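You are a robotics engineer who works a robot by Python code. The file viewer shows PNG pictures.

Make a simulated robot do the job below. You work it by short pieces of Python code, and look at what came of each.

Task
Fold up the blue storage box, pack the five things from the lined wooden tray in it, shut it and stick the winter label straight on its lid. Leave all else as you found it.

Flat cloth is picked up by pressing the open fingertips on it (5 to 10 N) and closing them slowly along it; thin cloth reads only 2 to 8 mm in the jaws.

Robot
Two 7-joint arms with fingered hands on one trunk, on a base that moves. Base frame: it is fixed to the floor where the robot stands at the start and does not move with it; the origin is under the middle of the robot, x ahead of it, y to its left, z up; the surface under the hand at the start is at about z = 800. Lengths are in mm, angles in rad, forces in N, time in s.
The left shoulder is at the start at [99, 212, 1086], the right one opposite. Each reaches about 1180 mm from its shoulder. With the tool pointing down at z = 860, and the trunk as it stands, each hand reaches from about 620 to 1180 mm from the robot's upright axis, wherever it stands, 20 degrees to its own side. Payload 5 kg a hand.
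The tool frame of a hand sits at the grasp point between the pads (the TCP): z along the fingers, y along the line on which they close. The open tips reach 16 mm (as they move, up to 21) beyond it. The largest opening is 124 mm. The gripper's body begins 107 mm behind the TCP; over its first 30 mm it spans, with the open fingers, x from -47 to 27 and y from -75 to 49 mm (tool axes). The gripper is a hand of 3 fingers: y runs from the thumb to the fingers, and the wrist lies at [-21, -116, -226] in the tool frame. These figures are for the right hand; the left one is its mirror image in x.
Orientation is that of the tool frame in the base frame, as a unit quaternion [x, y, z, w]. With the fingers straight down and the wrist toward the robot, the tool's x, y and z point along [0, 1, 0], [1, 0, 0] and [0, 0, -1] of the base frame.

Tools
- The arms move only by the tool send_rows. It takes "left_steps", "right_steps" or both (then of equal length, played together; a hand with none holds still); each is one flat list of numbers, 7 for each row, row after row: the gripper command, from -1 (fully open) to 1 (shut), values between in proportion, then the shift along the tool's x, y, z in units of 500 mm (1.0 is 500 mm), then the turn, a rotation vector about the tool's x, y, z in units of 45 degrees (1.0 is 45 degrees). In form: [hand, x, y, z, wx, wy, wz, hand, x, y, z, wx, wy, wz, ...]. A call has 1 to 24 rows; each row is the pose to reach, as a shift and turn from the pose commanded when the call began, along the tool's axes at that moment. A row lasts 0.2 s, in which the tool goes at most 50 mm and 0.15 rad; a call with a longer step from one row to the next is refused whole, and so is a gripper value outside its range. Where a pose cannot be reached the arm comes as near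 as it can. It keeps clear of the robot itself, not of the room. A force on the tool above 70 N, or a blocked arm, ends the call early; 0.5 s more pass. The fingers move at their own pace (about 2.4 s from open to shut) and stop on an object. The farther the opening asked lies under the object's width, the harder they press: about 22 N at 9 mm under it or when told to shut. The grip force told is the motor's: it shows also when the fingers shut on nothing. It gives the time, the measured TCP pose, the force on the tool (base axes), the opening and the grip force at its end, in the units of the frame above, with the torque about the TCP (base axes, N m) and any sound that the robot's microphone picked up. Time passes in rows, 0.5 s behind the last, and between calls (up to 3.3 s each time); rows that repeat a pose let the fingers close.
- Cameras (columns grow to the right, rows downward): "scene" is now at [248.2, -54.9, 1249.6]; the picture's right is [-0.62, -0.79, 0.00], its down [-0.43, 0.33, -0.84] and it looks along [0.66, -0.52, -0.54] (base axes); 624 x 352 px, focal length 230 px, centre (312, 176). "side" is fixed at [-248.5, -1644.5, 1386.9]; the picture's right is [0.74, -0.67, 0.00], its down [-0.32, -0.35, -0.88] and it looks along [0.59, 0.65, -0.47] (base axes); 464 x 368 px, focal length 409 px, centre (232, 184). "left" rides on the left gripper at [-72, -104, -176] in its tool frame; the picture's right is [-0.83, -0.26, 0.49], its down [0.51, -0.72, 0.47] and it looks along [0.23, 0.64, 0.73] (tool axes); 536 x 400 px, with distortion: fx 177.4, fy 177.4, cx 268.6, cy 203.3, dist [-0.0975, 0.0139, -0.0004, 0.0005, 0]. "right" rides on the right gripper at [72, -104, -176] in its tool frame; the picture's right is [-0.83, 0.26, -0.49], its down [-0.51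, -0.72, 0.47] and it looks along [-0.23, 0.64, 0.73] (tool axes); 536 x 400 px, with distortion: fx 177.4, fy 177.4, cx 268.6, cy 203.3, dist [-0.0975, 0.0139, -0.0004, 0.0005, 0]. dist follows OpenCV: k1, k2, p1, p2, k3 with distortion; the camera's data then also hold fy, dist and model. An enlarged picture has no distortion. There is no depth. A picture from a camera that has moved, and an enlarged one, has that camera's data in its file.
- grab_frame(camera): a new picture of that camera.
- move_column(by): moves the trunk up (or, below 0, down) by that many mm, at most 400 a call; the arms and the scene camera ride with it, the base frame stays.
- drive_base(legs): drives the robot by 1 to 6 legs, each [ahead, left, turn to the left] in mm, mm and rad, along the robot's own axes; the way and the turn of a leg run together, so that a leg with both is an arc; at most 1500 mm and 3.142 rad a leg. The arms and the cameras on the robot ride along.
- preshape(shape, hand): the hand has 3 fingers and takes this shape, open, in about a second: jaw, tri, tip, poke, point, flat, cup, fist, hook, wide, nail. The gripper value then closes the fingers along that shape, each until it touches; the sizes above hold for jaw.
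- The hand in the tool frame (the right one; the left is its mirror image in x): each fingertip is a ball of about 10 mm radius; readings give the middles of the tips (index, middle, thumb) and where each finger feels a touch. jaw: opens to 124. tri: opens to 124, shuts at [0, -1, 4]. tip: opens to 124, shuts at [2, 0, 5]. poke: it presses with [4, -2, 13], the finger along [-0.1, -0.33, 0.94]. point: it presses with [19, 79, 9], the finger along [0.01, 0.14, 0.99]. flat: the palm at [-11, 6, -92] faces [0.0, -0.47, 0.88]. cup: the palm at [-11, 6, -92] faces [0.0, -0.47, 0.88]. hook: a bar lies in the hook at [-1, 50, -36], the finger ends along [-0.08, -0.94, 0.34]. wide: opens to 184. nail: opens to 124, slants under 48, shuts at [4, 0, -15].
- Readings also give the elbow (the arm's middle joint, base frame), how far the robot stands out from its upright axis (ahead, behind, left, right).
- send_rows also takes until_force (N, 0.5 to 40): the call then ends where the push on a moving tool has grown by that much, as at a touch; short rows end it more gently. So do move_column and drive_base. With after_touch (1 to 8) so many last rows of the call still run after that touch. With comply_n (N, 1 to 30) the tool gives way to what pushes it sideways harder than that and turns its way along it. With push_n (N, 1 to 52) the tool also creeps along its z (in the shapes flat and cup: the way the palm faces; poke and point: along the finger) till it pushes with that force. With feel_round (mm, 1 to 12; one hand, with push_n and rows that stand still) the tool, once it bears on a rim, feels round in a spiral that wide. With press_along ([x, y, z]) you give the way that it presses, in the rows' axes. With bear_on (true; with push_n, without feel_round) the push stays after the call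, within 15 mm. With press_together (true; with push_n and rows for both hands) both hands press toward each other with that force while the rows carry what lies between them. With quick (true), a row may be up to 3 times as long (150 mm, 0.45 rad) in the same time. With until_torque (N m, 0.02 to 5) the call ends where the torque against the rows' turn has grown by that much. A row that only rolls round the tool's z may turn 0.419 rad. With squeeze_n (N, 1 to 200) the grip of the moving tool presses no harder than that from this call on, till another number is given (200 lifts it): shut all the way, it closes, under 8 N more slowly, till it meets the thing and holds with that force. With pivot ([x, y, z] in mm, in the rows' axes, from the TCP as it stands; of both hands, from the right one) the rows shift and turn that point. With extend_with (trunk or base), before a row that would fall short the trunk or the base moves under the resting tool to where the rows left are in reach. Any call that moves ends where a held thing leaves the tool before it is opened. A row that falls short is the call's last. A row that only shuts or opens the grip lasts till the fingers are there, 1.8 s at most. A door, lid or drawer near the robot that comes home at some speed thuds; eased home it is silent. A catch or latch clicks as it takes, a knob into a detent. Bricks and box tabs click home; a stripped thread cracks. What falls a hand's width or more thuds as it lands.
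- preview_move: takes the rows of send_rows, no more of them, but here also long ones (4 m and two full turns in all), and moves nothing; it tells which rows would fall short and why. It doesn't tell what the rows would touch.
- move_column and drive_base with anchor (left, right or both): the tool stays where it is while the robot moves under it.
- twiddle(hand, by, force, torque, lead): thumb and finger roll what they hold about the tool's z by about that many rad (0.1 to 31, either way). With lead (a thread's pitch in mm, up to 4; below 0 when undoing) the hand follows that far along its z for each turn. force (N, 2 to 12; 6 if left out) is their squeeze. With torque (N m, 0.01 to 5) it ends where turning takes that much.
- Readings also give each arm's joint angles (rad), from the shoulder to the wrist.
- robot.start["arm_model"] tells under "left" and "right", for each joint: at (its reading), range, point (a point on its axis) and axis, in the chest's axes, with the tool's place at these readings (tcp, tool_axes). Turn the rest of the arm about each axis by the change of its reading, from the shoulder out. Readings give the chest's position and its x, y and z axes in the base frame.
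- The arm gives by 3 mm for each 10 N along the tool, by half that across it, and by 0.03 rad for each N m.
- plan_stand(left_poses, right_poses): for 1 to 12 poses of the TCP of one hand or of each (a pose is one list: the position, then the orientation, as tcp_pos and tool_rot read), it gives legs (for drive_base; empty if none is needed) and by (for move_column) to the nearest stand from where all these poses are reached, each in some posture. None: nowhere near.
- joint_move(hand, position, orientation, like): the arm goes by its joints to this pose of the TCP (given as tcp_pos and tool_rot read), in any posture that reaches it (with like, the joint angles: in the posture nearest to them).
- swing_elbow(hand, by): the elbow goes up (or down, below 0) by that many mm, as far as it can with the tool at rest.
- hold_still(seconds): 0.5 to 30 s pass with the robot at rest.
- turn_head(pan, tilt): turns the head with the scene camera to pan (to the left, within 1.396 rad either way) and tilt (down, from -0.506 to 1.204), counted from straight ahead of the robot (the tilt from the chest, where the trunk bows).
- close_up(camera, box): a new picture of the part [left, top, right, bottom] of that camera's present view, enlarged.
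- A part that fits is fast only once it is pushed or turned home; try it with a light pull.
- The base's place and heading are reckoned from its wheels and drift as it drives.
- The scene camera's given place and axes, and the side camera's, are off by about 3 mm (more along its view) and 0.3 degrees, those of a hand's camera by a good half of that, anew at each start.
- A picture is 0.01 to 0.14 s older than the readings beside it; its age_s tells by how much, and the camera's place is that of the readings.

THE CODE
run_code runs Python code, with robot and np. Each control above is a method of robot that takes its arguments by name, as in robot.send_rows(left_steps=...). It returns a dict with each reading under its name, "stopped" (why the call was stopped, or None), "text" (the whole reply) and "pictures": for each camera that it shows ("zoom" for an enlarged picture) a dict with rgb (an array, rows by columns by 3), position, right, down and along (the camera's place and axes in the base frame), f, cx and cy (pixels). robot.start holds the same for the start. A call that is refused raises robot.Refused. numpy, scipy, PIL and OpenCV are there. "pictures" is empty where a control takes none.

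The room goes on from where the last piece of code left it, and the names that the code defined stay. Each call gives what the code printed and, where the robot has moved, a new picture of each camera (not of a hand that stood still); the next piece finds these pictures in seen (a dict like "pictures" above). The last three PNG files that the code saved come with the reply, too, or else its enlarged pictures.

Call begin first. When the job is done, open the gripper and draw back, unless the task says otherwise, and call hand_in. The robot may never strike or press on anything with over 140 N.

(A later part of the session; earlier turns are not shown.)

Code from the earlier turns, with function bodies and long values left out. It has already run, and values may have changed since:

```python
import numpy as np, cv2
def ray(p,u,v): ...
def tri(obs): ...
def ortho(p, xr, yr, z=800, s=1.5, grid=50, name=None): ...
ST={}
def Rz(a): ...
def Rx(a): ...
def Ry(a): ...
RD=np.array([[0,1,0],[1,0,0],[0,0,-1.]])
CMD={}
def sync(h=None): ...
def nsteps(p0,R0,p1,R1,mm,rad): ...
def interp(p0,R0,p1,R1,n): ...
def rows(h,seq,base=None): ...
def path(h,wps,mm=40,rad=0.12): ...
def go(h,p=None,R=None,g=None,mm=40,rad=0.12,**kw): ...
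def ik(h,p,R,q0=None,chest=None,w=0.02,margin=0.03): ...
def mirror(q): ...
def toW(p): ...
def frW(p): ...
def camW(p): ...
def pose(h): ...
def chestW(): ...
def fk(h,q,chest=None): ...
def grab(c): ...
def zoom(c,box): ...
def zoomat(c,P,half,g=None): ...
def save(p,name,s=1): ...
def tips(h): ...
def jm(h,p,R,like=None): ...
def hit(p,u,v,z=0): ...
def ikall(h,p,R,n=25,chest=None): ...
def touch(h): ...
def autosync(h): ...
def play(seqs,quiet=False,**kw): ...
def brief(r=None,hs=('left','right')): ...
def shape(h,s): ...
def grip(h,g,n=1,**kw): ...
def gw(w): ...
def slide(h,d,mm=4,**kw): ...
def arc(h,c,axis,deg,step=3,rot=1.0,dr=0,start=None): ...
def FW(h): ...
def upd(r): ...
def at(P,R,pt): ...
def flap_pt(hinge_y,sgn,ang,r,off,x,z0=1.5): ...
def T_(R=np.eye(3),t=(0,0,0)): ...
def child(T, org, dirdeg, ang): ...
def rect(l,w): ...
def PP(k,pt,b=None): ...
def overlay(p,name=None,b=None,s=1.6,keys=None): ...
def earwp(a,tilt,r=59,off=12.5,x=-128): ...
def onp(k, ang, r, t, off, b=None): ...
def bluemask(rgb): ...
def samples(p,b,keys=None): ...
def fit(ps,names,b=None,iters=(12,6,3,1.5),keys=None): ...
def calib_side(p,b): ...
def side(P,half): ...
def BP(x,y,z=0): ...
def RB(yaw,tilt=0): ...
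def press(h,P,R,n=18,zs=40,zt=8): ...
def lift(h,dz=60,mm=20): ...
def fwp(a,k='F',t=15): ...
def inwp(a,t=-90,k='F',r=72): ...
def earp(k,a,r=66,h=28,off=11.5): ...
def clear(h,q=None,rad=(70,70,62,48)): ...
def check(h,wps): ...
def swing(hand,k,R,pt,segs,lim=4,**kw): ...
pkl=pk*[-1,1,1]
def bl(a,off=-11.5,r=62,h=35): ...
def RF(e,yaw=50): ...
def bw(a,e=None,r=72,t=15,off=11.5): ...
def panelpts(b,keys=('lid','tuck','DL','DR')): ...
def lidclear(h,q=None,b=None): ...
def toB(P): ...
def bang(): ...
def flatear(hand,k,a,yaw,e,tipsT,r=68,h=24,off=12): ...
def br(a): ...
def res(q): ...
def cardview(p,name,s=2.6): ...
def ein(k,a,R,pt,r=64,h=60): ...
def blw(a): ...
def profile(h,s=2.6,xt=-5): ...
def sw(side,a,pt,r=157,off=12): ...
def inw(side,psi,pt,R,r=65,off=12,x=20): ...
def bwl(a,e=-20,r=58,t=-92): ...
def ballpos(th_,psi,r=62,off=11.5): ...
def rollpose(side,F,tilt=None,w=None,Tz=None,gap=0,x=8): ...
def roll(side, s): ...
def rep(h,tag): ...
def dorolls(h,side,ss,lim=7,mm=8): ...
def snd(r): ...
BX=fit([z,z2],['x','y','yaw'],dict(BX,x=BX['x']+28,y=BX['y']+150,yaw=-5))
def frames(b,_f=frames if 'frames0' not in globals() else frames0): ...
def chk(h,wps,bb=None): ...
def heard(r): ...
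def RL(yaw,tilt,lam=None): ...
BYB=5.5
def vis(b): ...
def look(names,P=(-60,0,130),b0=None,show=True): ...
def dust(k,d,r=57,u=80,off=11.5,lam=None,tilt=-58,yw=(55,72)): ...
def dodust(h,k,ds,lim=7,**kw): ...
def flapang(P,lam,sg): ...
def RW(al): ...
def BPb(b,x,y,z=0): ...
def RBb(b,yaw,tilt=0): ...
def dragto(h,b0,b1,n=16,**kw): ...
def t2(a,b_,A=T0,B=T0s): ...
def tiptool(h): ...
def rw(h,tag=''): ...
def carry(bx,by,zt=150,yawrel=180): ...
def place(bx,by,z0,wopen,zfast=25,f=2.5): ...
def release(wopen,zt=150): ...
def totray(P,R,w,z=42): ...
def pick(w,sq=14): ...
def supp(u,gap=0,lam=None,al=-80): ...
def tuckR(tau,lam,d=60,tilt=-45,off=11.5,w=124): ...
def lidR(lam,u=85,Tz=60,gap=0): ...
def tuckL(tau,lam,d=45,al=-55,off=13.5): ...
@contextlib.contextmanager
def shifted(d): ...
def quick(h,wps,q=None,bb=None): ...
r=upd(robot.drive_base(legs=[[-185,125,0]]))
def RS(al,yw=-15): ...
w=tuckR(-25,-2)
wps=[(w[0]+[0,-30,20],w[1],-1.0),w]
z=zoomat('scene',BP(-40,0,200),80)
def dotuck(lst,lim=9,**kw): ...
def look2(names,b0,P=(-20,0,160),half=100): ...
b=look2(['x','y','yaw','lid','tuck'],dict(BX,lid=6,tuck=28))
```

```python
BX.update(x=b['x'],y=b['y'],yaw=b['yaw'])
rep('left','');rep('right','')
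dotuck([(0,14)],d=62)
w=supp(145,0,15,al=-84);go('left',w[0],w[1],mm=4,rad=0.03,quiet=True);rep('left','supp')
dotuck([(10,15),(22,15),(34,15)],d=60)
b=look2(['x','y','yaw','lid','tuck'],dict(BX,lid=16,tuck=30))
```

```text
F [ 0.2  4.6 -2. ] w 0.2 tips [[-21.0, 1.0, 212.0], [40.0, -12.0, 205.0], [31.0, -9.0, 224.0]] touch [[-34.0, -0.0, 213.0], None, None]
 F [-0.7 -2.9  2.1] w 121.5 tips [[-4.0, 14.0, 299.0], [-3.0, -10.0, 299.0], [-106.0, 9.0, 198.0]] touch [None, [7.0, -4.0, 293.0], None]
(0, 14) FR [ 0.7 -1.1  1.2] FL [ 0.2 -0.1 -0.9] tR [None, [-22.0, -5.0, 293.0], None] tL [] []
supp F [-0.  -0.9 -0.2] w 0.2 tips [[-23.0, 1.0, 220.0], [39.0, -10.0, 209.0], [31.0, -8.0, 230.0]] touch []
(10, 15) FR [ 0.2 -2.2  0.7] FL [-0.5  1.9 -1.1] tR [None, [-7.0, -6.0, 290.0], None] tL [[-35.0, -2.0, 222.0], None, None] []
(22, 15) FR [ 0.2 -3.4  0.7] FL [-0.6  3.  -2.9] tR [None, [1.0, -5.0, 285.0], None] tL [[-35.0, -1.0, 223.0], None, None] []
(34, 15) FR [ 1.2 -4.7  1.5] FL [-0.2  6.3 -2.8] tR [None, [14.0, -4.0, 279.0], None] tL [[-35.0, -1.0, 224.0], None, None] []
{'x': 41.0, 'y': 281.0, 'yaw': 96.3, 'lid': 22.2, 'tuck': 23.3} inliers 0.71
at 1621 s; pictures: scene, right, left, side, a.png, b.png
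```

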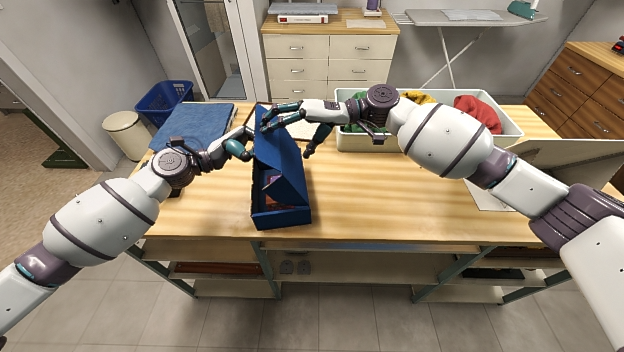

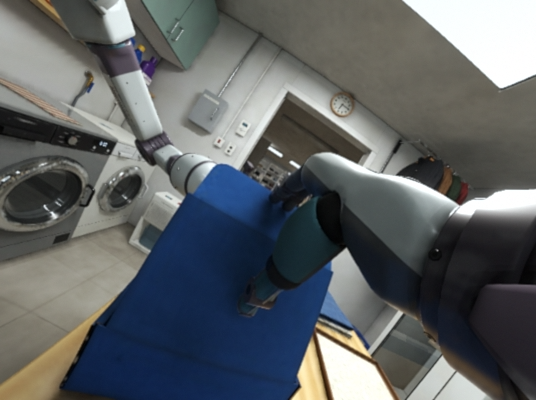

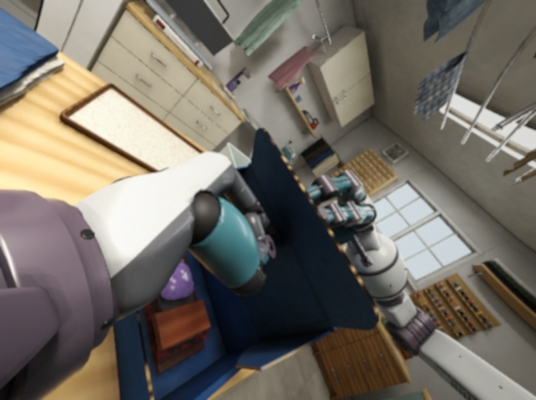

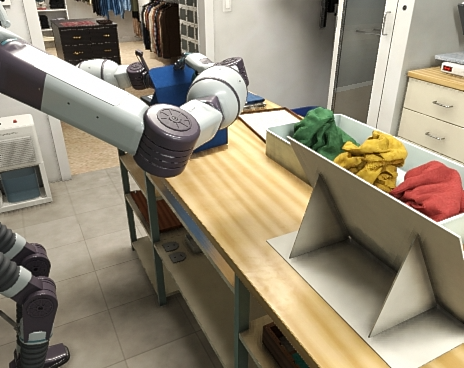

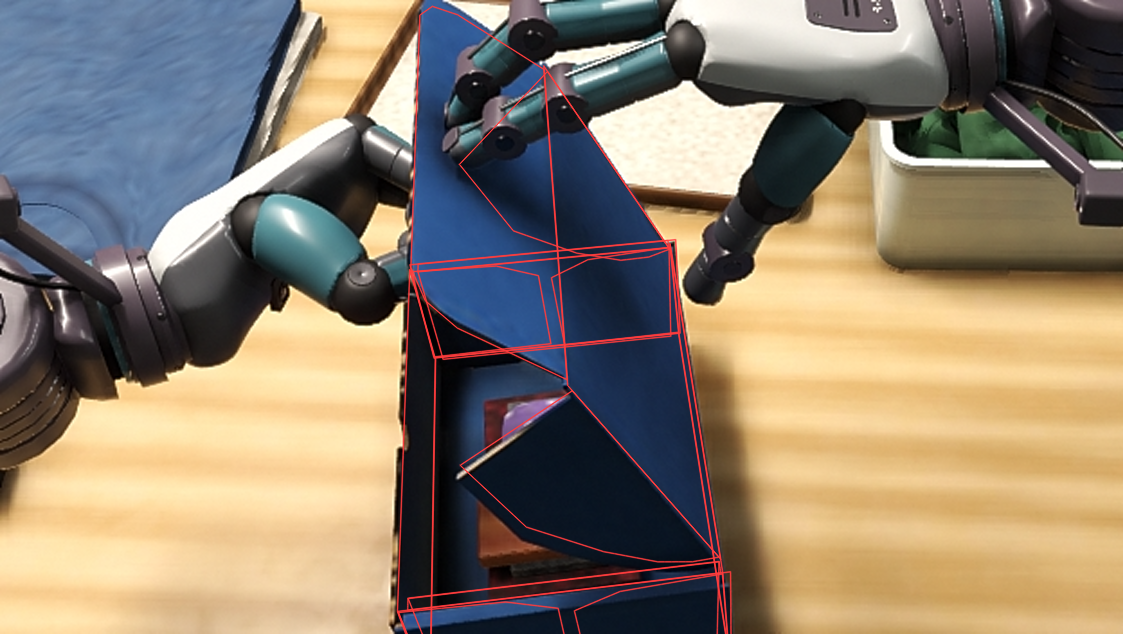

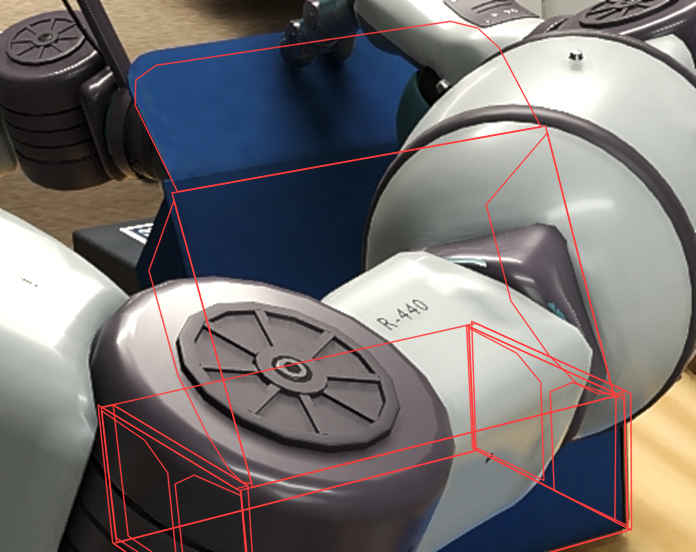

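```python
BX.update(x=b['x'],y=b['y'],yaw=b['yaw'])
rep('left','');rep('right','')
tl=toB(touch('left')[0]);Hx=toB(PP('lid',(0,0,0)));print('hinge',Hx)
lam_t=np.degrees(np.arctan2(tl[0]-1.5-Hx[0],tl[2]-Hx[2]))-2;print('lid by touch',lam_t,'u',np.hypot(tl[0]-Hx[0],tl[2]-Hx[2]))
def tuckR2(tau,lam,d=60,uT=80,gap=0,offF=11.5):
    bb=dict(BX,lid=lam,tuck=tau)
    F=toB(PP('tuck',(d,0,-offF),bb));T=toB(PP('lid',(uT,0,-13-gap),bb));dd=F-T
    tilt=-np.degrees(np.arctan2(dd[2],dd[0]));w=np.linalg.norm(dd)-19.5;R=Rz(BX['yaw'])@RD@Rx(tilt)
    return (at(BP(*F),R,[-4,w/2+9.7,4.7]),R,gw(w)),F,T,w,tilt
for tau in (22,35,50,75,100): print(tau,[np.round(x,1) for x in tuckR2(tau,22)[1:]])
```

```text
F [-0.2  6.3 -2.8] w 0.2 tips [[-9.0, 7.0, 220.0], [52.0, -6.0, 209.0], [43.0, -4.0, 230.0]] touch [[-21.0, 6.0, 224.0], None, None]
 F [ 1.2 -4.7  1.5] w 121.9 tips [[17.0, 19.0, 285.0], [18.0, -4.0, 285.0], [-85.0, 14.0, 185.0]] touch [None, [27.0, 2.0, 279.0], None]
hinge [-7.95684423e+01  3.20186540e-15  8.57488295e+01]
lid by touch 20.36598080002728 u 149.7503556677328
22 [array([ 19.5,  -0. , 279.1]), array([-58.9,   0. , 164.1]), np.float64(119.7), np.float64(-55.7)]
35 [array([ 29.8,  -0. , 269.9]), array([-58.9,   0. , 164.1]), np.float64(118.6), np.float64(-50.0)]
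50 [array([ 38.8,  -0. , 256.8]), array([-58.9,   0. , 164.1]), np.float64(115.1), np.float64(-43.5)]
75 [array([ 45.3,  -0. , 231.1]), array([-58.9,   0. , 164.1]), np.float64(104.4), np.float64(-32.7)]
100 [array([ 40.5,  -0. , 205.2]), array([-58.9,   0. , 164.1]), np.float64(88.0), np.float64(-22.4)]
at 1621 s; pictures: none, as the robot has not moved
```

```python
def dotuck2(lst,lim=10,**kw):
    for tau,lam in lst:
        w=tuckR2(tau,lam,**kw)[0]
        r=play({'right':path('right',[w],mm=6,rad=0.05)+[w]},quiet=True)
        print((tau,lam),'FR',FW('right').round(1),'FL',FW('left').round(1),'w',ST['right_grip_width'],'tR',[None if t is None else toB(t).round().tolist() for t in (touch('right') or [])],'tL',[None if t is None else toB(t).round().tolist() for t in (touch('left') or [])],heard(r))
        if r['stopped'] or np.linalg.norm(FW('right'))>lim: print(r['stopped']);return False
    return True
dotuck2([(24,20.5),(34,20.5),(45,20.5)],uT=78)
b=look2(['x','y','yaw','lid','tuck'],dict(BX,lid=21,tuck=42))
```

```text
(24, 20.5) FR [-0.3 -2.4  2.5] FL [ 1.   4.  -2.4] w 114.6 tR [None, [25.0, -6.0, 278.0], None] tL [[-21.0, 7.0, 221.0], None, None] []
(34, 20.5) FR [ 0.3 -3.1  2.6] FL [-0.6  3.6 -3.9] w 116.8 tR [[25.0, 13.0, 265.0], [33.0, -6.0, 270.0], None] tL [[-21.0, 6.0, 222.0], None, None] []
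(45, 20.5) FR [ 1.1 -3.1  2.8] FL [-0.5  4.6 -3.9] w 114.8 tR [[33.0, 13.0, 261.0], [40.0, -5.0, 264.0], None] tL [[-20.0, 7.0, 222.0], None, None] []
{'x': 39.4, 'y': 272.3, 'yaw': 97.9, 'lid': 24.8, 'tuck': 33.1} inliers 0.75
at 1625 s; pictures: scene, right, side, a.png, b.png
```

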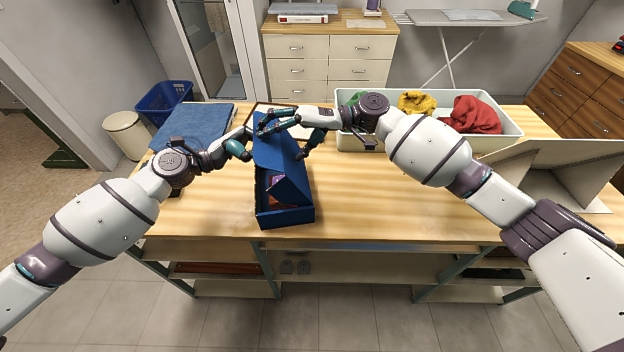

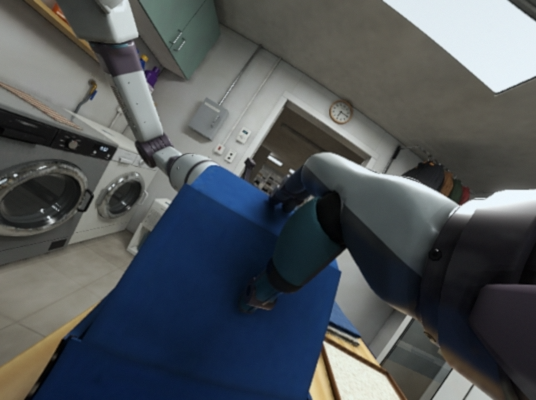

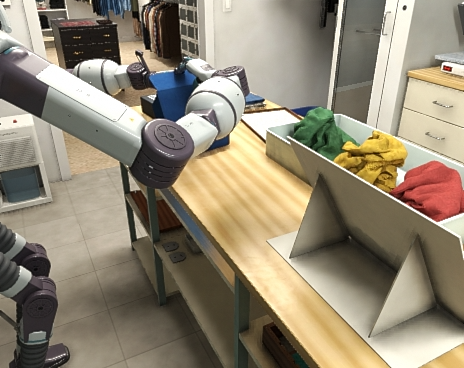

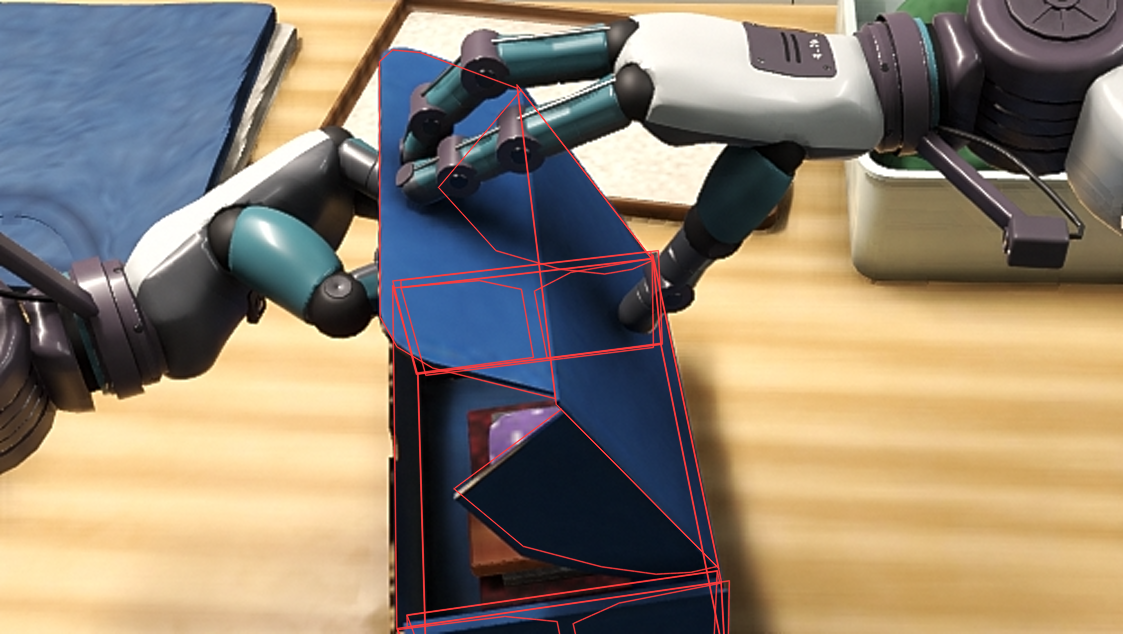

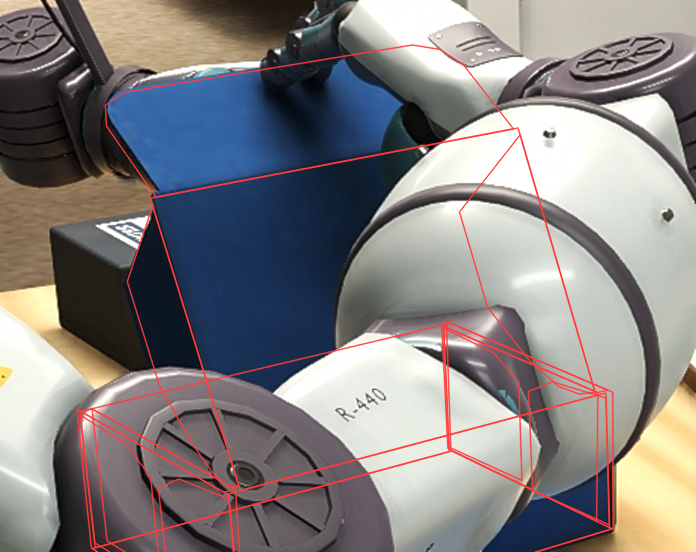

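```python
BX.update(x=b['x'],y=b['y'],yaw=b['yaw'])
rep('left','');rep('right','')
tl=toB(touch('left')[0]);lam_t=np.degrees(np.arctan2(tl[0]-1.5-Hx[0],tl[2]-Hx[2]))-2;print('lid by touch',lam_t)
T=toB(tips('right')[2]);a=np.radians(lam_t+2);print('thumb off',-( (T[0]-Hx[0])*np.cos(a)-(T[2]-Hx[2])*np.sin(a)))
dotuck2([(40,lam_t),(50,lam_t)],uT=78,gap=-3)
b=look2(['x','y','yaw','lid','tuck'],dict(BX,lid=25,tuck=45))
```

```text
F [-0.5  4.6 -3.9] w 0.2 tips [[0.0, 5.0, 220.0], [61.0, -10.0, 208.0], [53.0, -7.0, 228.0]] touch [[-12.0, 5.0, 222.0], None, None]
 F [ 1.1 -3.1  2.8] w 114.8 tips [[38.0, 9.0, 269.0], [37.0, -15.0, 269.0], [-56.0, 3.0, 167.0]] touch [[42.0, 9.0, 261.0], [48.0, -9.0, 264.0], None]
lid by touch 23.951611413269287
thumb off 14.638482816891468
(40, np.float64(23.951611413269287)) FR [ 1.8 -1.4  4. ] FL [-1.8  3.1 -1.2] w 114.7 tR [[41.0, 12.0, 256.0], [46.0, -10.0, 260.0], None] tL [[-14.0, 6.0, 223.0], None, None] []
(50, np.float64(23.951611413269287)) FR [ 0.9 -2.   4.8] FL [ 0.4  2.3 -4.4] w 115.2 tR [[44.0, 12.0, 247.0], [52.0, -10.0, 251.0], [-48.0, 3.0, 160.0]] tL [[-10.0, 4.0, 224.0], None, None] []
{'x': 35.4, 'y': 266.3, 'yaw': 98.4, 'lid': 26.4, 'tuck': 41.0} inliers 0.73
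at 1627 s; pictures: scene, right, side, a.png, b.png
```

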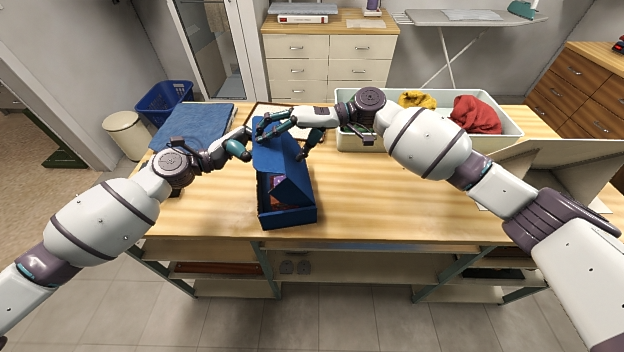

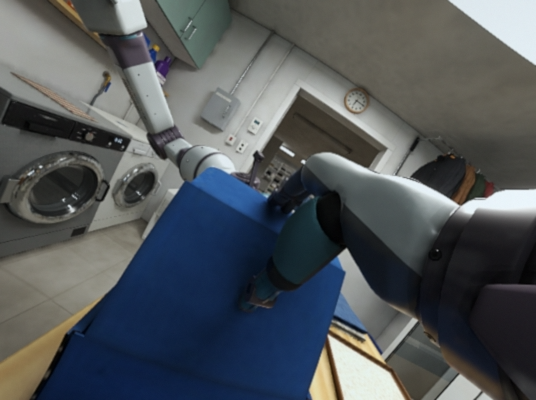

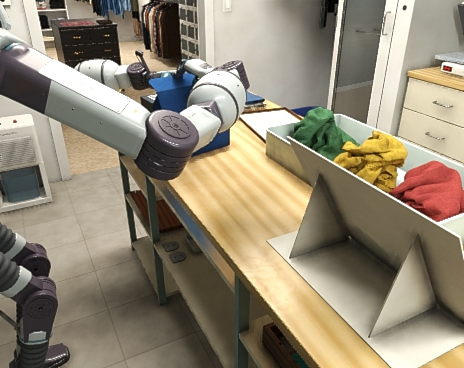

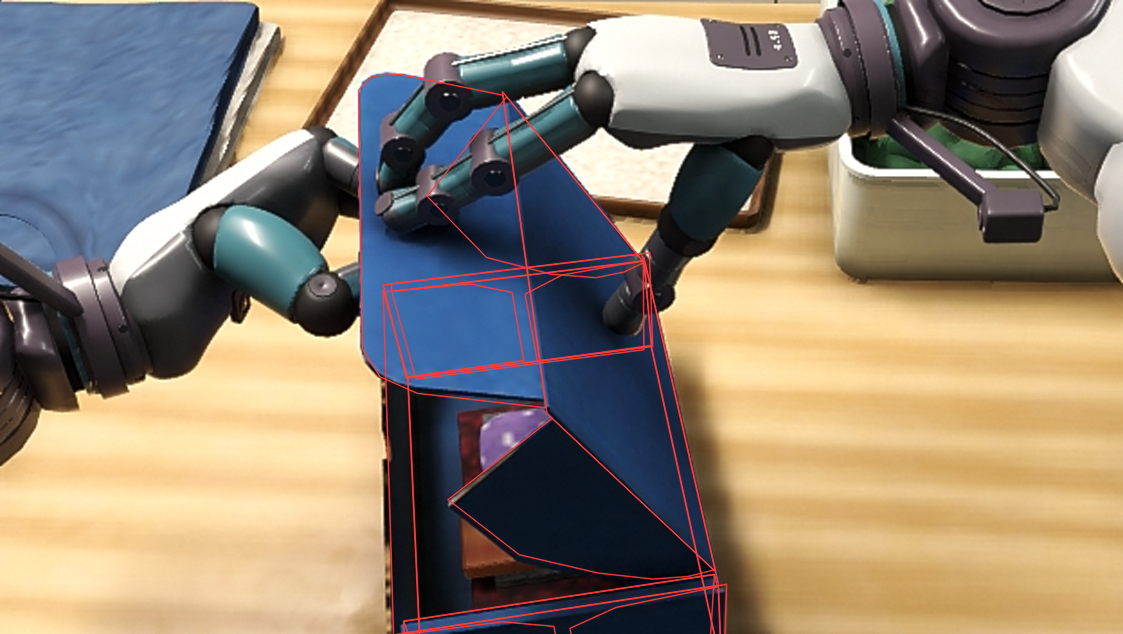

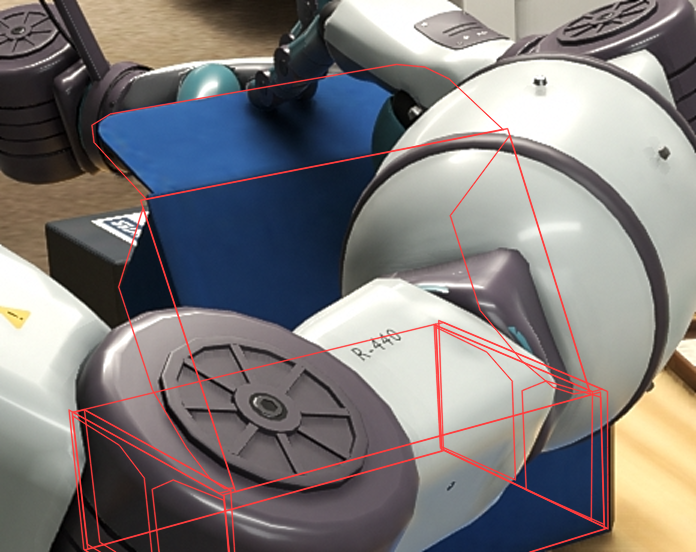

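```python
BX.update(x=b['x'],y=b['y'],yaw=b['yaw'])
sync('left');p,R=CMD['left'];tip=p+R@np.array(pkl)
axb=Rz(BX['yaw'])@np.array([0,1,0.])
seq=arc('left',tip,axb,24,step=3)
print([np.round(s[0]) for s in seq[-1:]], (seq[-1][1]@[0,0,1]).round(2))
quick('left',[seq[-1]])
```

```text
[array([ 35., 267., 213.])] [-0.18 -0.94  0.29]
[ 35. 267. 213.] err 0 {'stand': 783, 'bin': 421, 'table': 33, 'disp': 67} lid 187 [ 0.6   0.54 -0.33  1.71  2.46 -0.7  -0.07]
at 1627 s; pictures: none, as the robot has not moved
```

```python
seq=arc('left',tip,axb,18,step=2.5)
r=play({'left':seq+[seq[-1]]},quiet=True);print(r['stopped'],clear('left'));rep('left','')
tl=toB(touch('left')[0]);lam_t=np.degrees(np.arctan2(tl[0]-1.5-Hx[0],tl[2]-Hx[2]))-2;print('lid by touch',lam_t)
lam_t=float(min(lam_t,27))
dotuck2([(54,lam_t),(64,lam_t),(72,lam_t)],uT=78,gap=-3)
b=look2(['x','y','yaw','lid','tuck'],dict(BX,lid=27,tuck=65))
```

```text
None {'stand': 794, 'bin': 431, 'table': 58, 'disp': 69}
 F [ 1.3  0.6 -3.5] w 0.2 tips [[11.0, 6.0, 220.0], [59.0, -16.0, 190.0], [58.0, -13.0, 212.0]] touch [[2.0, 5.0, 227.0], None, None]
lid by touch 27.736529122103043
(54, 27.0) FR [0.7 0.  4.9] FL [-1.3  0.2 -4.9] w 112.1 tR [None, [59.0, -12.0, 238.0], None] tL [[10.0, 8.0, 226.0], None, None] []
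(64, 27.0) FR [ 1.  -1.4  9. ] FL [-0.3  1.6 -8.8] w 109.8 tR [[56.0, 12.0, 229.0], [60.0, -12.0, 230.0], None] tL [[26.0, -9.0, 226.0], None, None] []
(72, 27.0) FR [ 2.7 -1.  12.9] FL [ -0.9   1.4 -13.6] w 105.6 tR [[56.0, 12.0, 226.0], [62.0, -10.0, 226.0], None] tL [[55.0, -33.0, 220.0], None, None] []
None
{'x': 36.5, 'y': 267.4, 'yaw': 97.3, 'lid': 29.7, 'tuck': 56.9} inliers 0.63
at 1633 s; pictures: scene, right, left, side, a.png, b.png
```

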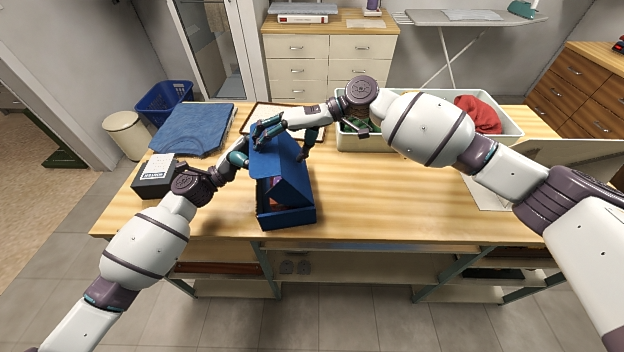

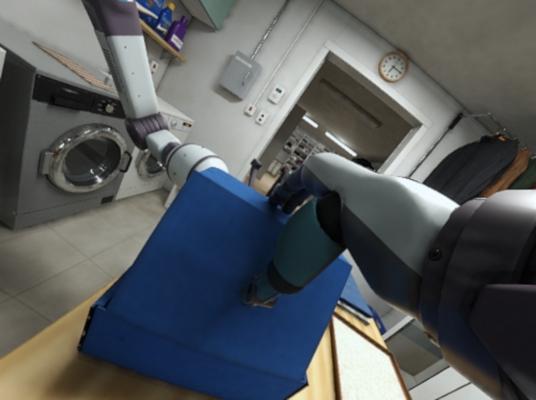

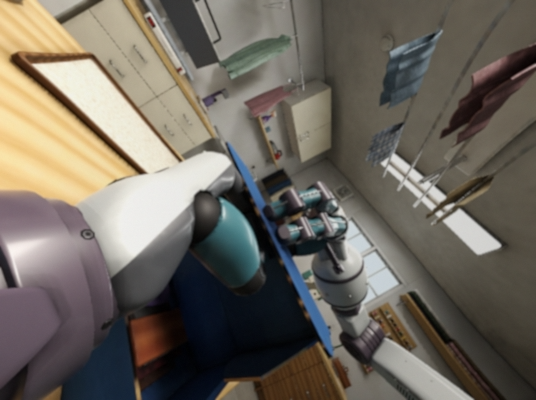

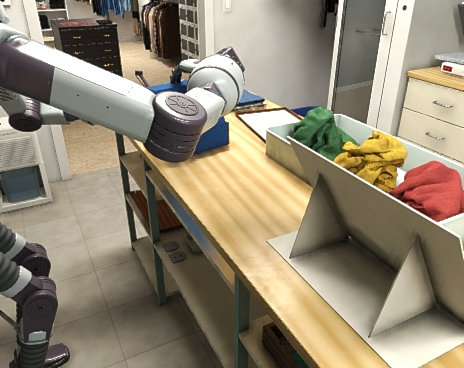

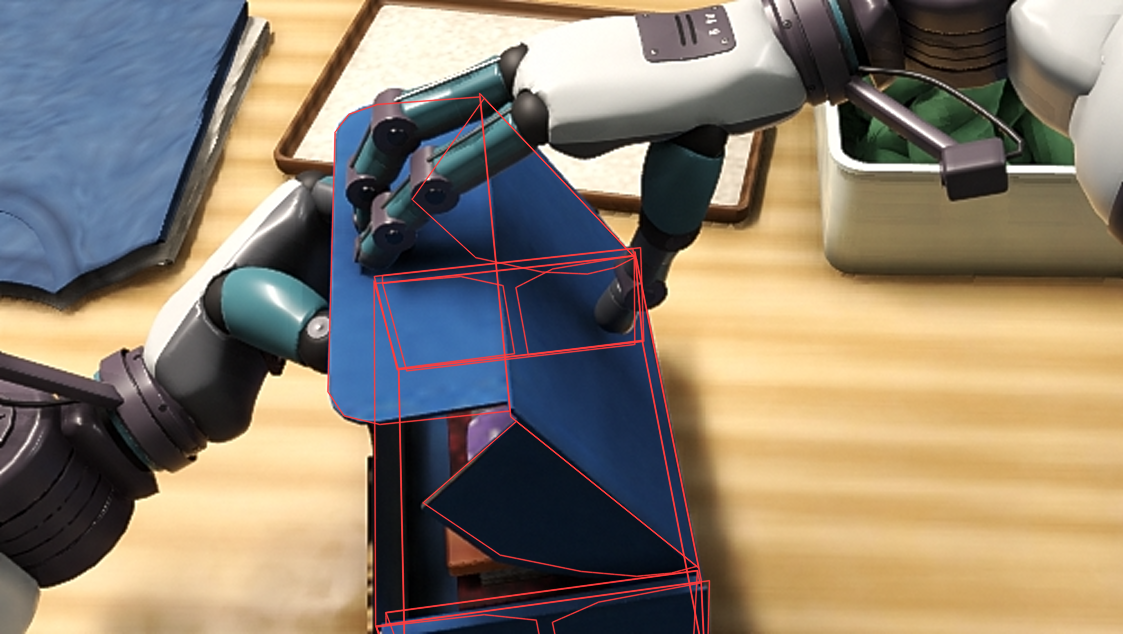

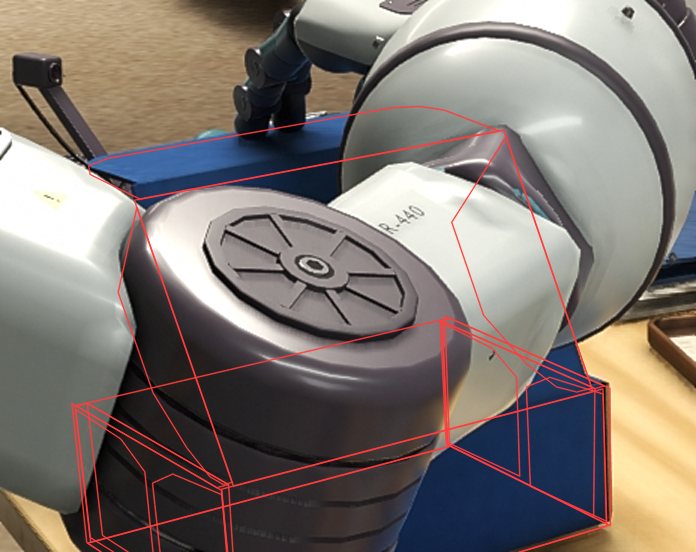

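```python
dotuck2([(56,27)],uT=78,gap=-3,lim=20)
sync('left');p,R=CMD['left']
P=PP('lid',(116,0,13.5),dict(BX,lid=28))
r=play({'left':path('left',[(p+[0,0,-14],R),(at(P,R,pkl),R)],mm=5)},quiet=True);rep('left','');print(clear('left'))
dotuck2([(64,28),(74,28),(84,28)],uT=74,gap=-3,d=58)
b=look2(['x','y','yaw','lid','tuck'],dict(BX,lid=30,tuck=76))
```

```text
(56, 27) FR [2.8 0.7 3.6] FL [-2.2 -0.3 -4.8] w 113.5 tR [[53.0, 13.0, 234.0], [53.0, -11.0, 233.0], None] tL [[13.0, 7.0, 228.0], None, None] []
 F [ 0.4  0.4 -1.1] w 0.2 tips [[-9.0, -0.0, 179.0], [44.0, -15.0, 150.0], [43.0, -12.0, 172.0]] touch [[-21.0, 0.0, 186.0], None, None]
{'stand': 778, 'bin': 417, 'table': 24, 'disp': 70}
(64, 28) FR [0.7 0.7 2.8] FL [ 0.2  1.6 -1.1] w 110.6 tR [[56.0, 13.0, 223.0], [56.0, -12.0, 223.0], None] tL [[-19.0, 0.0, 187.0], None, None] []
(74, 28) FR [-0.6 -1.6  4.9] FL [ 0.2  3.  -1. ] w 109.6 tR [[56.0, 12.0, 213.0], [56.0, -12.0, 212.0], [-42.0, 4.0, 153.0]] tL [[-20.0, -1.0, 185.0], None, None] []
(84, 28) FR [-0.5 -1.1  3.7] FL [-1.   1.8 -2.6] w 109.4 tR [[57.0, 13.0, 204.0], [57.0, -12.0, 203.0], [-44.0, 3.0, 151.0]] tL [[-18.0, -0.0, 184.0], None, None] []
{'x': 19.0, 'y': 257.7, 'yaw': 96.7, 'lid': 29.4, 'tuck': 60.9} inliers 0.53
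at 1640 s; pictures: scene, right, left, side, a.png, b.png
```

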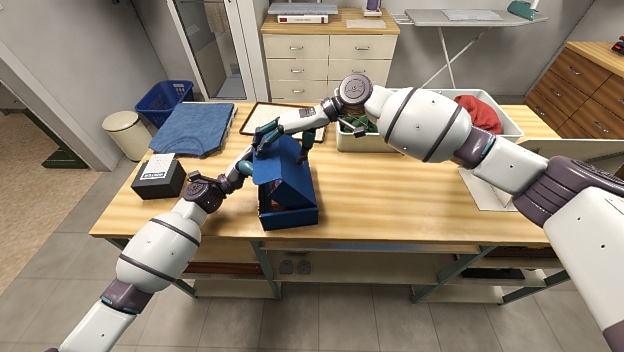

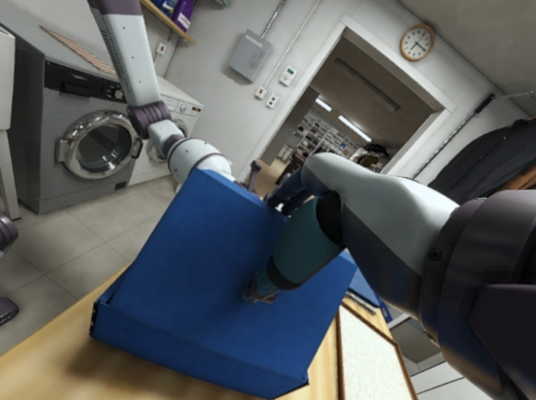

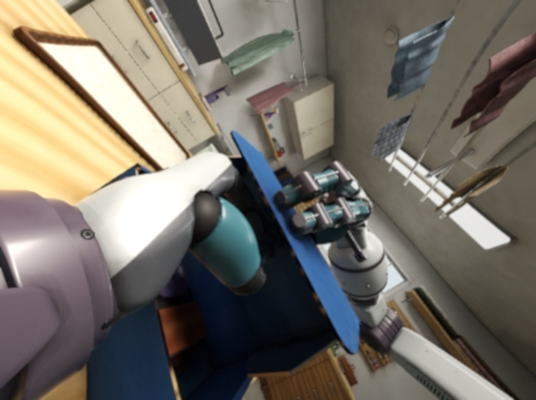

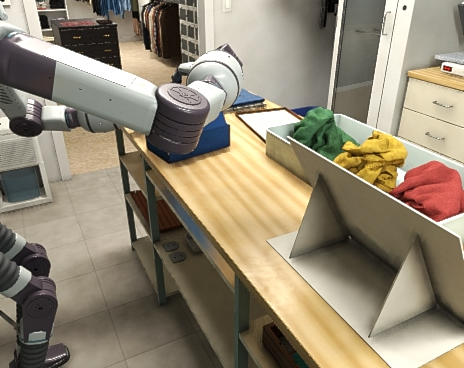

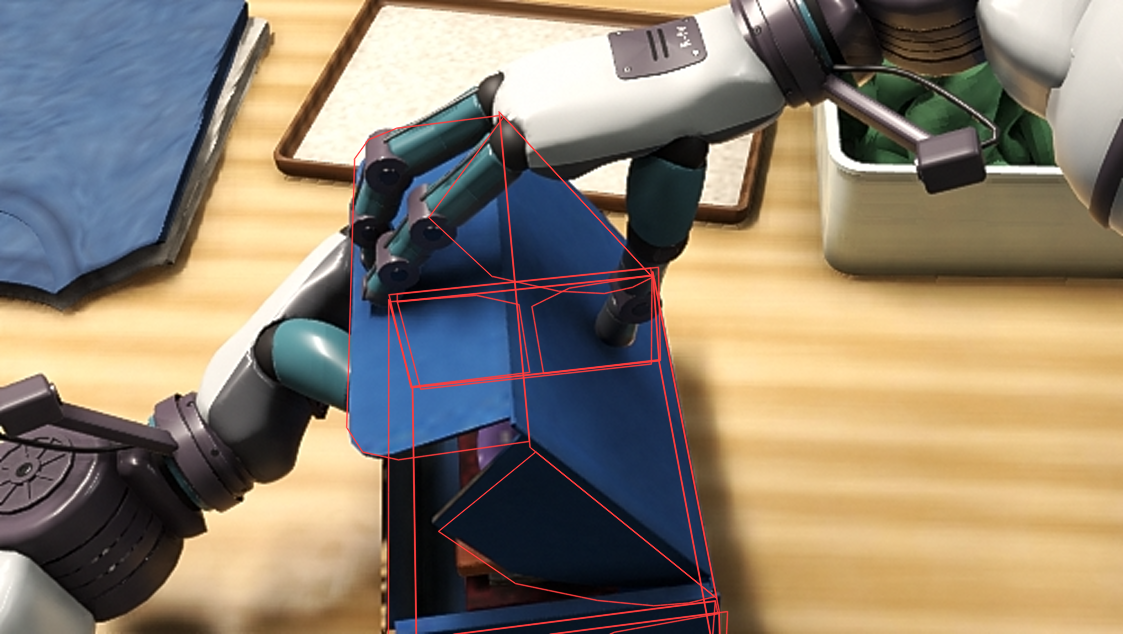

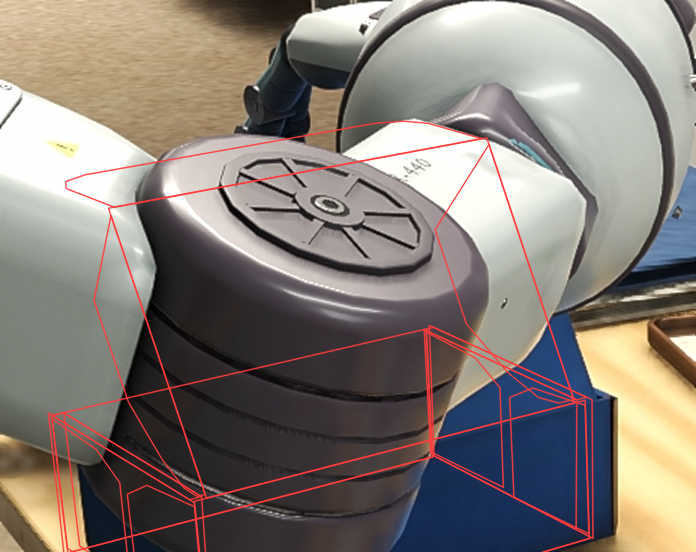

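```python
dotuck2([(70,28),(55,26),(40,22)],uT=74,gap=6,d=58)
sync('right');slide('right',Rz(BX['yaw'])@[-60,0,50],mm=12,quiet=True)
sync('left');slide('left',Rz(BX['yaw'])@[50,0,10],mm=10,quiet=True)
go('left',BP(190,0,200),RS(-65),mm=15,rad=0.08,quiet=True);print(clear('left'),clear('right'))
zz=zoomat('scene',BP(0,0,120),115)
b=fit([zz],['x','y','yaw','lid','tuck','DL','DR'],vis(dict(BX,x=36,y=253,lid=15,tuck=42)))
save(overlay(zz,b=b,s=2),'a.png');zs=side(BP(0,0,120),60);save(overlay(zs,b=b,s=1.6),'b.png')
```

```text
(70, 28) FR [0.4 0.8 2.7] FL [-0.7  0.1 -0.1] w 111.8 tR [[55.0, 12.0, 214.0], [56.0, -12.0, 214.0], None] tL [] []
(55, 26) FR [-0.1 -0.2  1.1] FL [ 0.4 -0.2 -0.4] w 115.9 tR [[51.0, 11.0, 234.0], [52.0, -12.0, 235.0], None] tL [] []
(40, 22) FR [0.1 0.2 0.4] FL [-0.7 -0.5  0.7] w 121.8 tR [] tL [] []
{'stand': 888, 'bin': 598, 'table': 203, 'disp': 154} {'stand': 102, 'bin': 139, 'table': 218, 'disp': 642}
{'x': 32.8, 'y': 259.2, 'yaw': 97.0, 'lid': 18.4, 'tuck': 46.1, 'DL': 97.0, 'DR': 95.0} inliers 0.78
at 1650 s; pictures: scene, right, left, side, a.png, b.png
```

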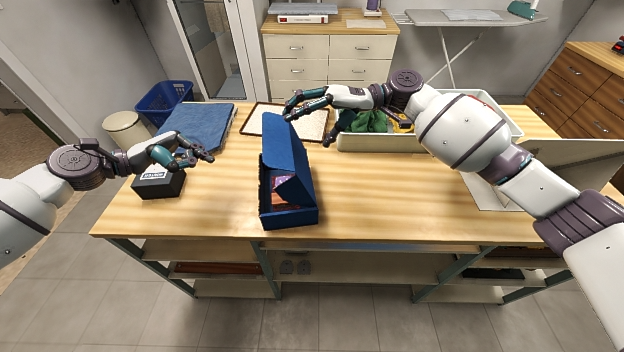

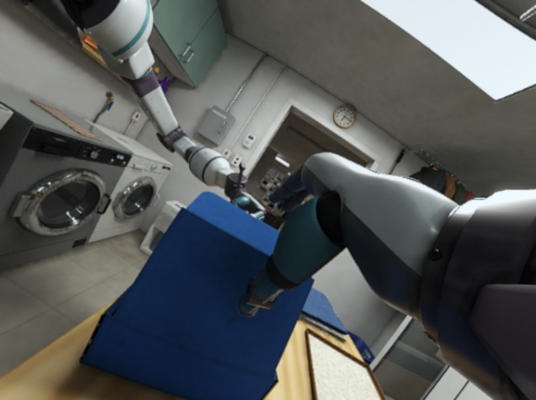

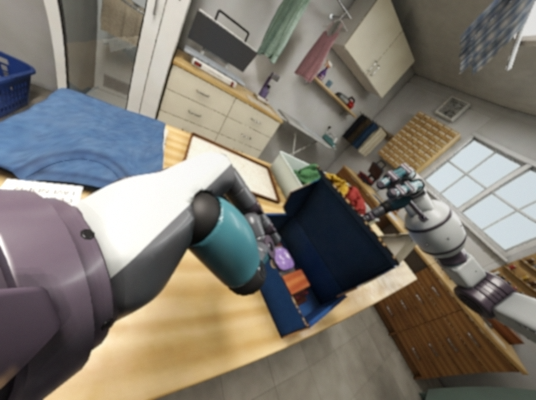

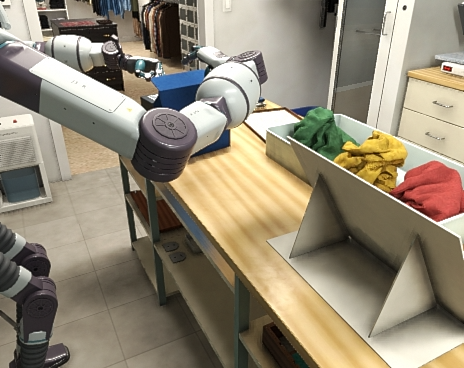

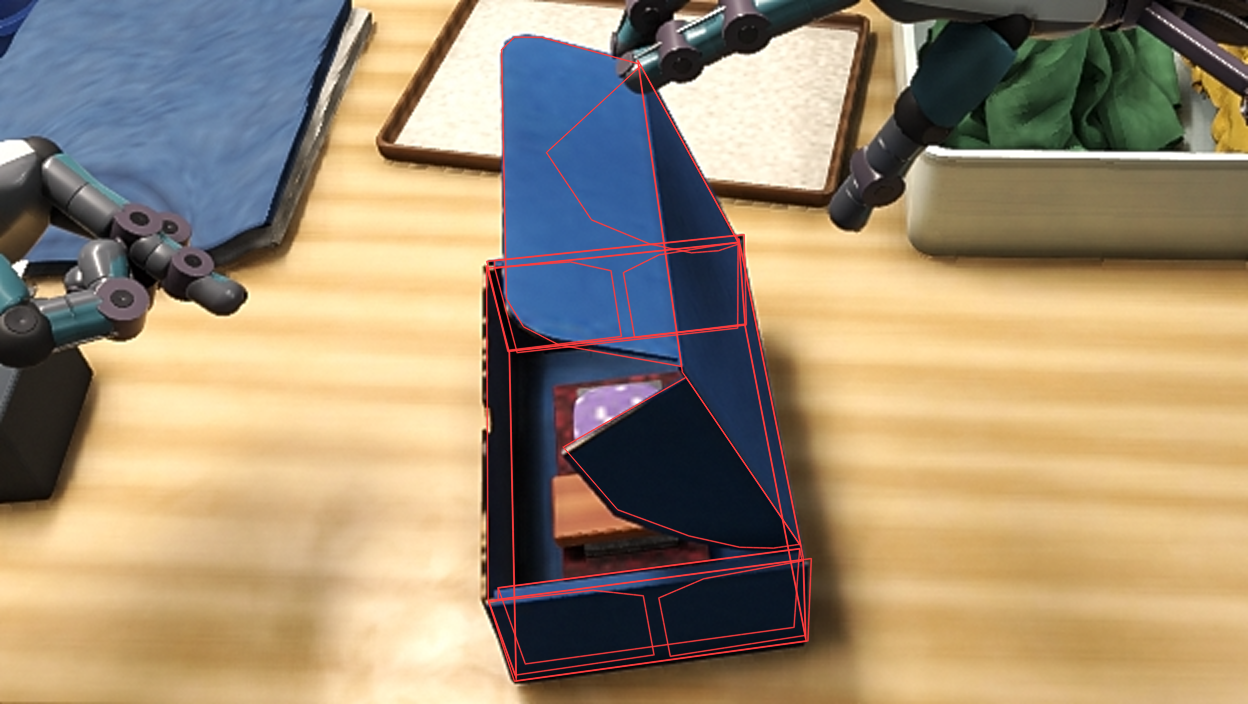

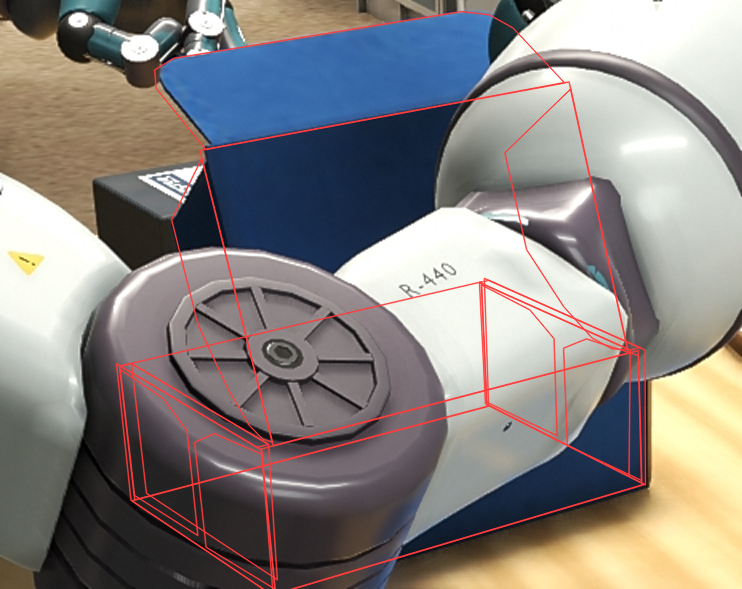

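```python
BX.update(x=b['x'],y=b['y']-BYB,yaw=b['yaw'],lid=b['lid'],tuck=b['tuck'])
def tuckLj(tau,lam,d=58,off=11.5,w=50,tilt=None):
    th=tau+lam+2
    tilt=-np.clip(th-90+35,20,65) if tilt is None else tilt
    P=PP('tuck',(d,0,-off),dict(BX,lid=lam,tuck=tau));R=Rz(BX['yaw']-180)@RD@Rx(tilt)
    return (at(P,R,[4,w/2+9.7,4.7]),R,gw(w))
for l in (14,25,50,65,88):
    w=lidR(l,u=80,Tz=68);print(l,(124*(1-w[2])/2).round(1),np.degrees(np.arcsin((w[1]@[0,1,0])[2])).round(1))
quick('right',[lidR(l,u=80,Tz=68) for l in (14,25,50,65,88)])
quick('left',[tuckLj(30,18),tuckLj(46,18),tuckLj(75,26),tuckLj(100,30)])
print(ST['left_joint angles'])
```

```text
Traceback (most recent call last):
  File "code204", line 9, in <module>
    w=lidR(l,u=80,Tz=68);print(l,(124*(1-w[2])/2).round(1),np.degrees(np.arcsin((w[1]@[0,1,0])[2])).round(1))
                                 ^^^^^^^^^^^^^^^^^^^^^^
AttributeError: 'float' object has no attribute 'round'
at 1650 s; pictures: none, as the robot has not moved
```

```python
for l in (14,25,50,65,88):
    w=lidR(l,u=80,Tz=68);print(l,round(124*(1-w[2])/2,1),round(np.degrees(np.arcsin((w[1]@[0,1,0])[2])),1))
quick('right',[lidR(l,u=80,Tz=68) for l in (14,25,50,65,88)])
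quick('left',[tuckLj(30,18),tuckLj(46,18),tuckLj(75,26),tuckLj(100,30)])
print(ST['left_joint angles'])
```

```text
14 81.8 74.9
25 83.5 66.2
50 84.8 46.8
65 84.0 35.2
88 80.3 17.0
[ 39. 168. 118.] err 0 {'stand': 153, 'bin': 67, 'table': -6, 'disp': 613} lid 183 [ 1.02  0.48 -0.77  1.21  2.74 -1.36 -1.78]
[ 38. 175. 117.] err 0 {'stand': 143, 'bin': 67, 'table': 30, 'disp': 611} lid 180 [ 1.06  0.53 -0.83  1.29  2.65 -1.26 -1.73]
[ 36. 191. 109.] err 0 {'stand': 128, 'bin': 71, 'table': 107, 'disp': 593} lid 173 [ 1.19  0.62 -0.99  1.44  2.42 -1.08 -1.54]
[ 36. 198. 102.] err 0 {'stand': 123, 'bin': 82, 'table': 147, 'disp': 575} lid 162 [ 1.3   0.64 -1.1   1.51  2.26 -1.01 -1.39]
[ 35. 205.  87.] err 0 {'stand': 118, 'bin': 109, 'table': 196, 'disp': 535} lid 128 [ 1.48  0.64 -1.31  1.58  1.99 -0.96 -1.11]
[ 23. 298. 272.] err 0 {'stand': 794, 'bin': 463, 'table': 232, 'disp': 247} lid 187 [ 1.19  0.81 -0.58  1.88  1.76 -1.24 -0.66]
[ 22. 309. 260.] err 0 {'stand': 803, 'bin': 467, 'table': 234, 'disp': 243} lid 187 [ 1.16  0.83 -0.57  1.88  1.77 -1.23 -0.7 ]
[ 19. 333. 200.] err 0 {'stand': 860, 'bin': 485, 'table': 150, 'disp': 113} lid 207 [ 0.79  0.76 -0.33  1.75  2.17 -1.09 -1.21]
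[ 20. 326. 159.] err 0 {'stand': 856, 'bin': 478, 'table': 62, 'disp': 6} lid 231 [ 0.68  0.6  -0.23  1.6   2.37 -1.18 -1.48]
[0.585, 1.196, -0.365, 1.899, 2.155, -0.597, 0.211]
at 1650 s; pictures: none, as the robot has not moved
```

```python
def tuckLj(tau,lam,d=58,off=11.5,w=50,tilt=None):
    th=tau+lam+2
    tilt=-np.clip(th-90+35,20,55) if tilt is None else tilt
    P=PP('tuck',(d,0,-off),dict(BX,lid=lam,tuck=tau));R=Rz(BX['yaw']-180)@RD@Rx(tilt)
    return (at(P,R,[4,w/2+9.7,4.7]),R,gw(w))
def rep2(tag,r=None):
    f=lambda h:[None if t is None else toB(t).round().tolist() for t in (touch(h) or [])]
    print(tag,'FR',FW('right').round(1),'FL',FW('left').round(1),'wR',ST['right_grip_width'],'tR',f('right'),'tL',f('left'),heard(r) if r else '')
def doL(lst,lim=9,**kw):
    for tau,lam in lst:
        w=tuckLj(tau,lam,**kw)
        r=play({'left':path('left',[w],mm=6,rad=0.05)+[w]},quiet=True);rep2((tau,lam),r)
        if r['stopped'] or np.linalg.norm(FW('left'))>lim: print(r['stopped']);return False
    return True
# right hand down behind the box, clear of the lid
w=lidR(24,u=80,Tz=68);back=Rz(BX['yaw'])@np.array([-1,0,0.])
play({'right':path('right',[(w[0]+back*60+[0,0,60],w[1],w[2]),(w[0]+back*22+[0,0,2],w[1],w[2])],mm=15,rad=0.08)},quiet=True);print(clear('right'));rep('right','')
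w=tuckLj(25,18)
go('left',w[0]+Rz(BX['yaw'])@[110,0,20],w[1],mm=15,rad=0.1,quiet=True)
shape('left','jaw');sync('left');grip('left',gw(50),2,quiet=True)
go('left',w[0]+[0,0,15],w[1],mm=15,quiet=True)
doL([(35,18),(46,18),(55,23),(63,28)])
b=look2(['x','y','yaw','lid','tuck'],dict(BX,lid=28,tuck=62),P=(0,0,120),half=115)
```

```text
{'stand': 153, 'bin': 64, 'table': 27, 'disp': 632}
 F [ 0.1  0.8 -0.6] w 84.1 tips [[-77.0, 11.0, 163.0], [-77.0, -12.0, 164.0], [-118.0, 4.0, 68.0]] touch []
(35, 18) FR [-0.4 -0.8  1.1] FL [-1.  -0.4 -0.1] wR 84.1 tR [] tL [] []
(46, 18) FR [-0.2 -0.4 -0.7] FL [-0.7  0.5 -1.2] wR 84.1 tR [] tL [] []
(55, 23) FR [ 0.1 -0.7 -0.9] FL [0.2 0.  1.3] wR 84.1 tR [] tL [None, [39.0, -15.0, 238.0], None] []
(63, 28) FR [-0.1  0.1 -0.3] FL [-1.  -0.2  1.5] wR 84.1 tR [] tL [None, [50.0, -14.0, 221.0], None] []
{'x': 32.4, 'y': 258.7, 'yaw': 96.9, 'lid': 31.0, 'tuck': 54.8} inliers 0.81
at 1667 s; pictures: scene, right, left, side, a.png, b.png
```

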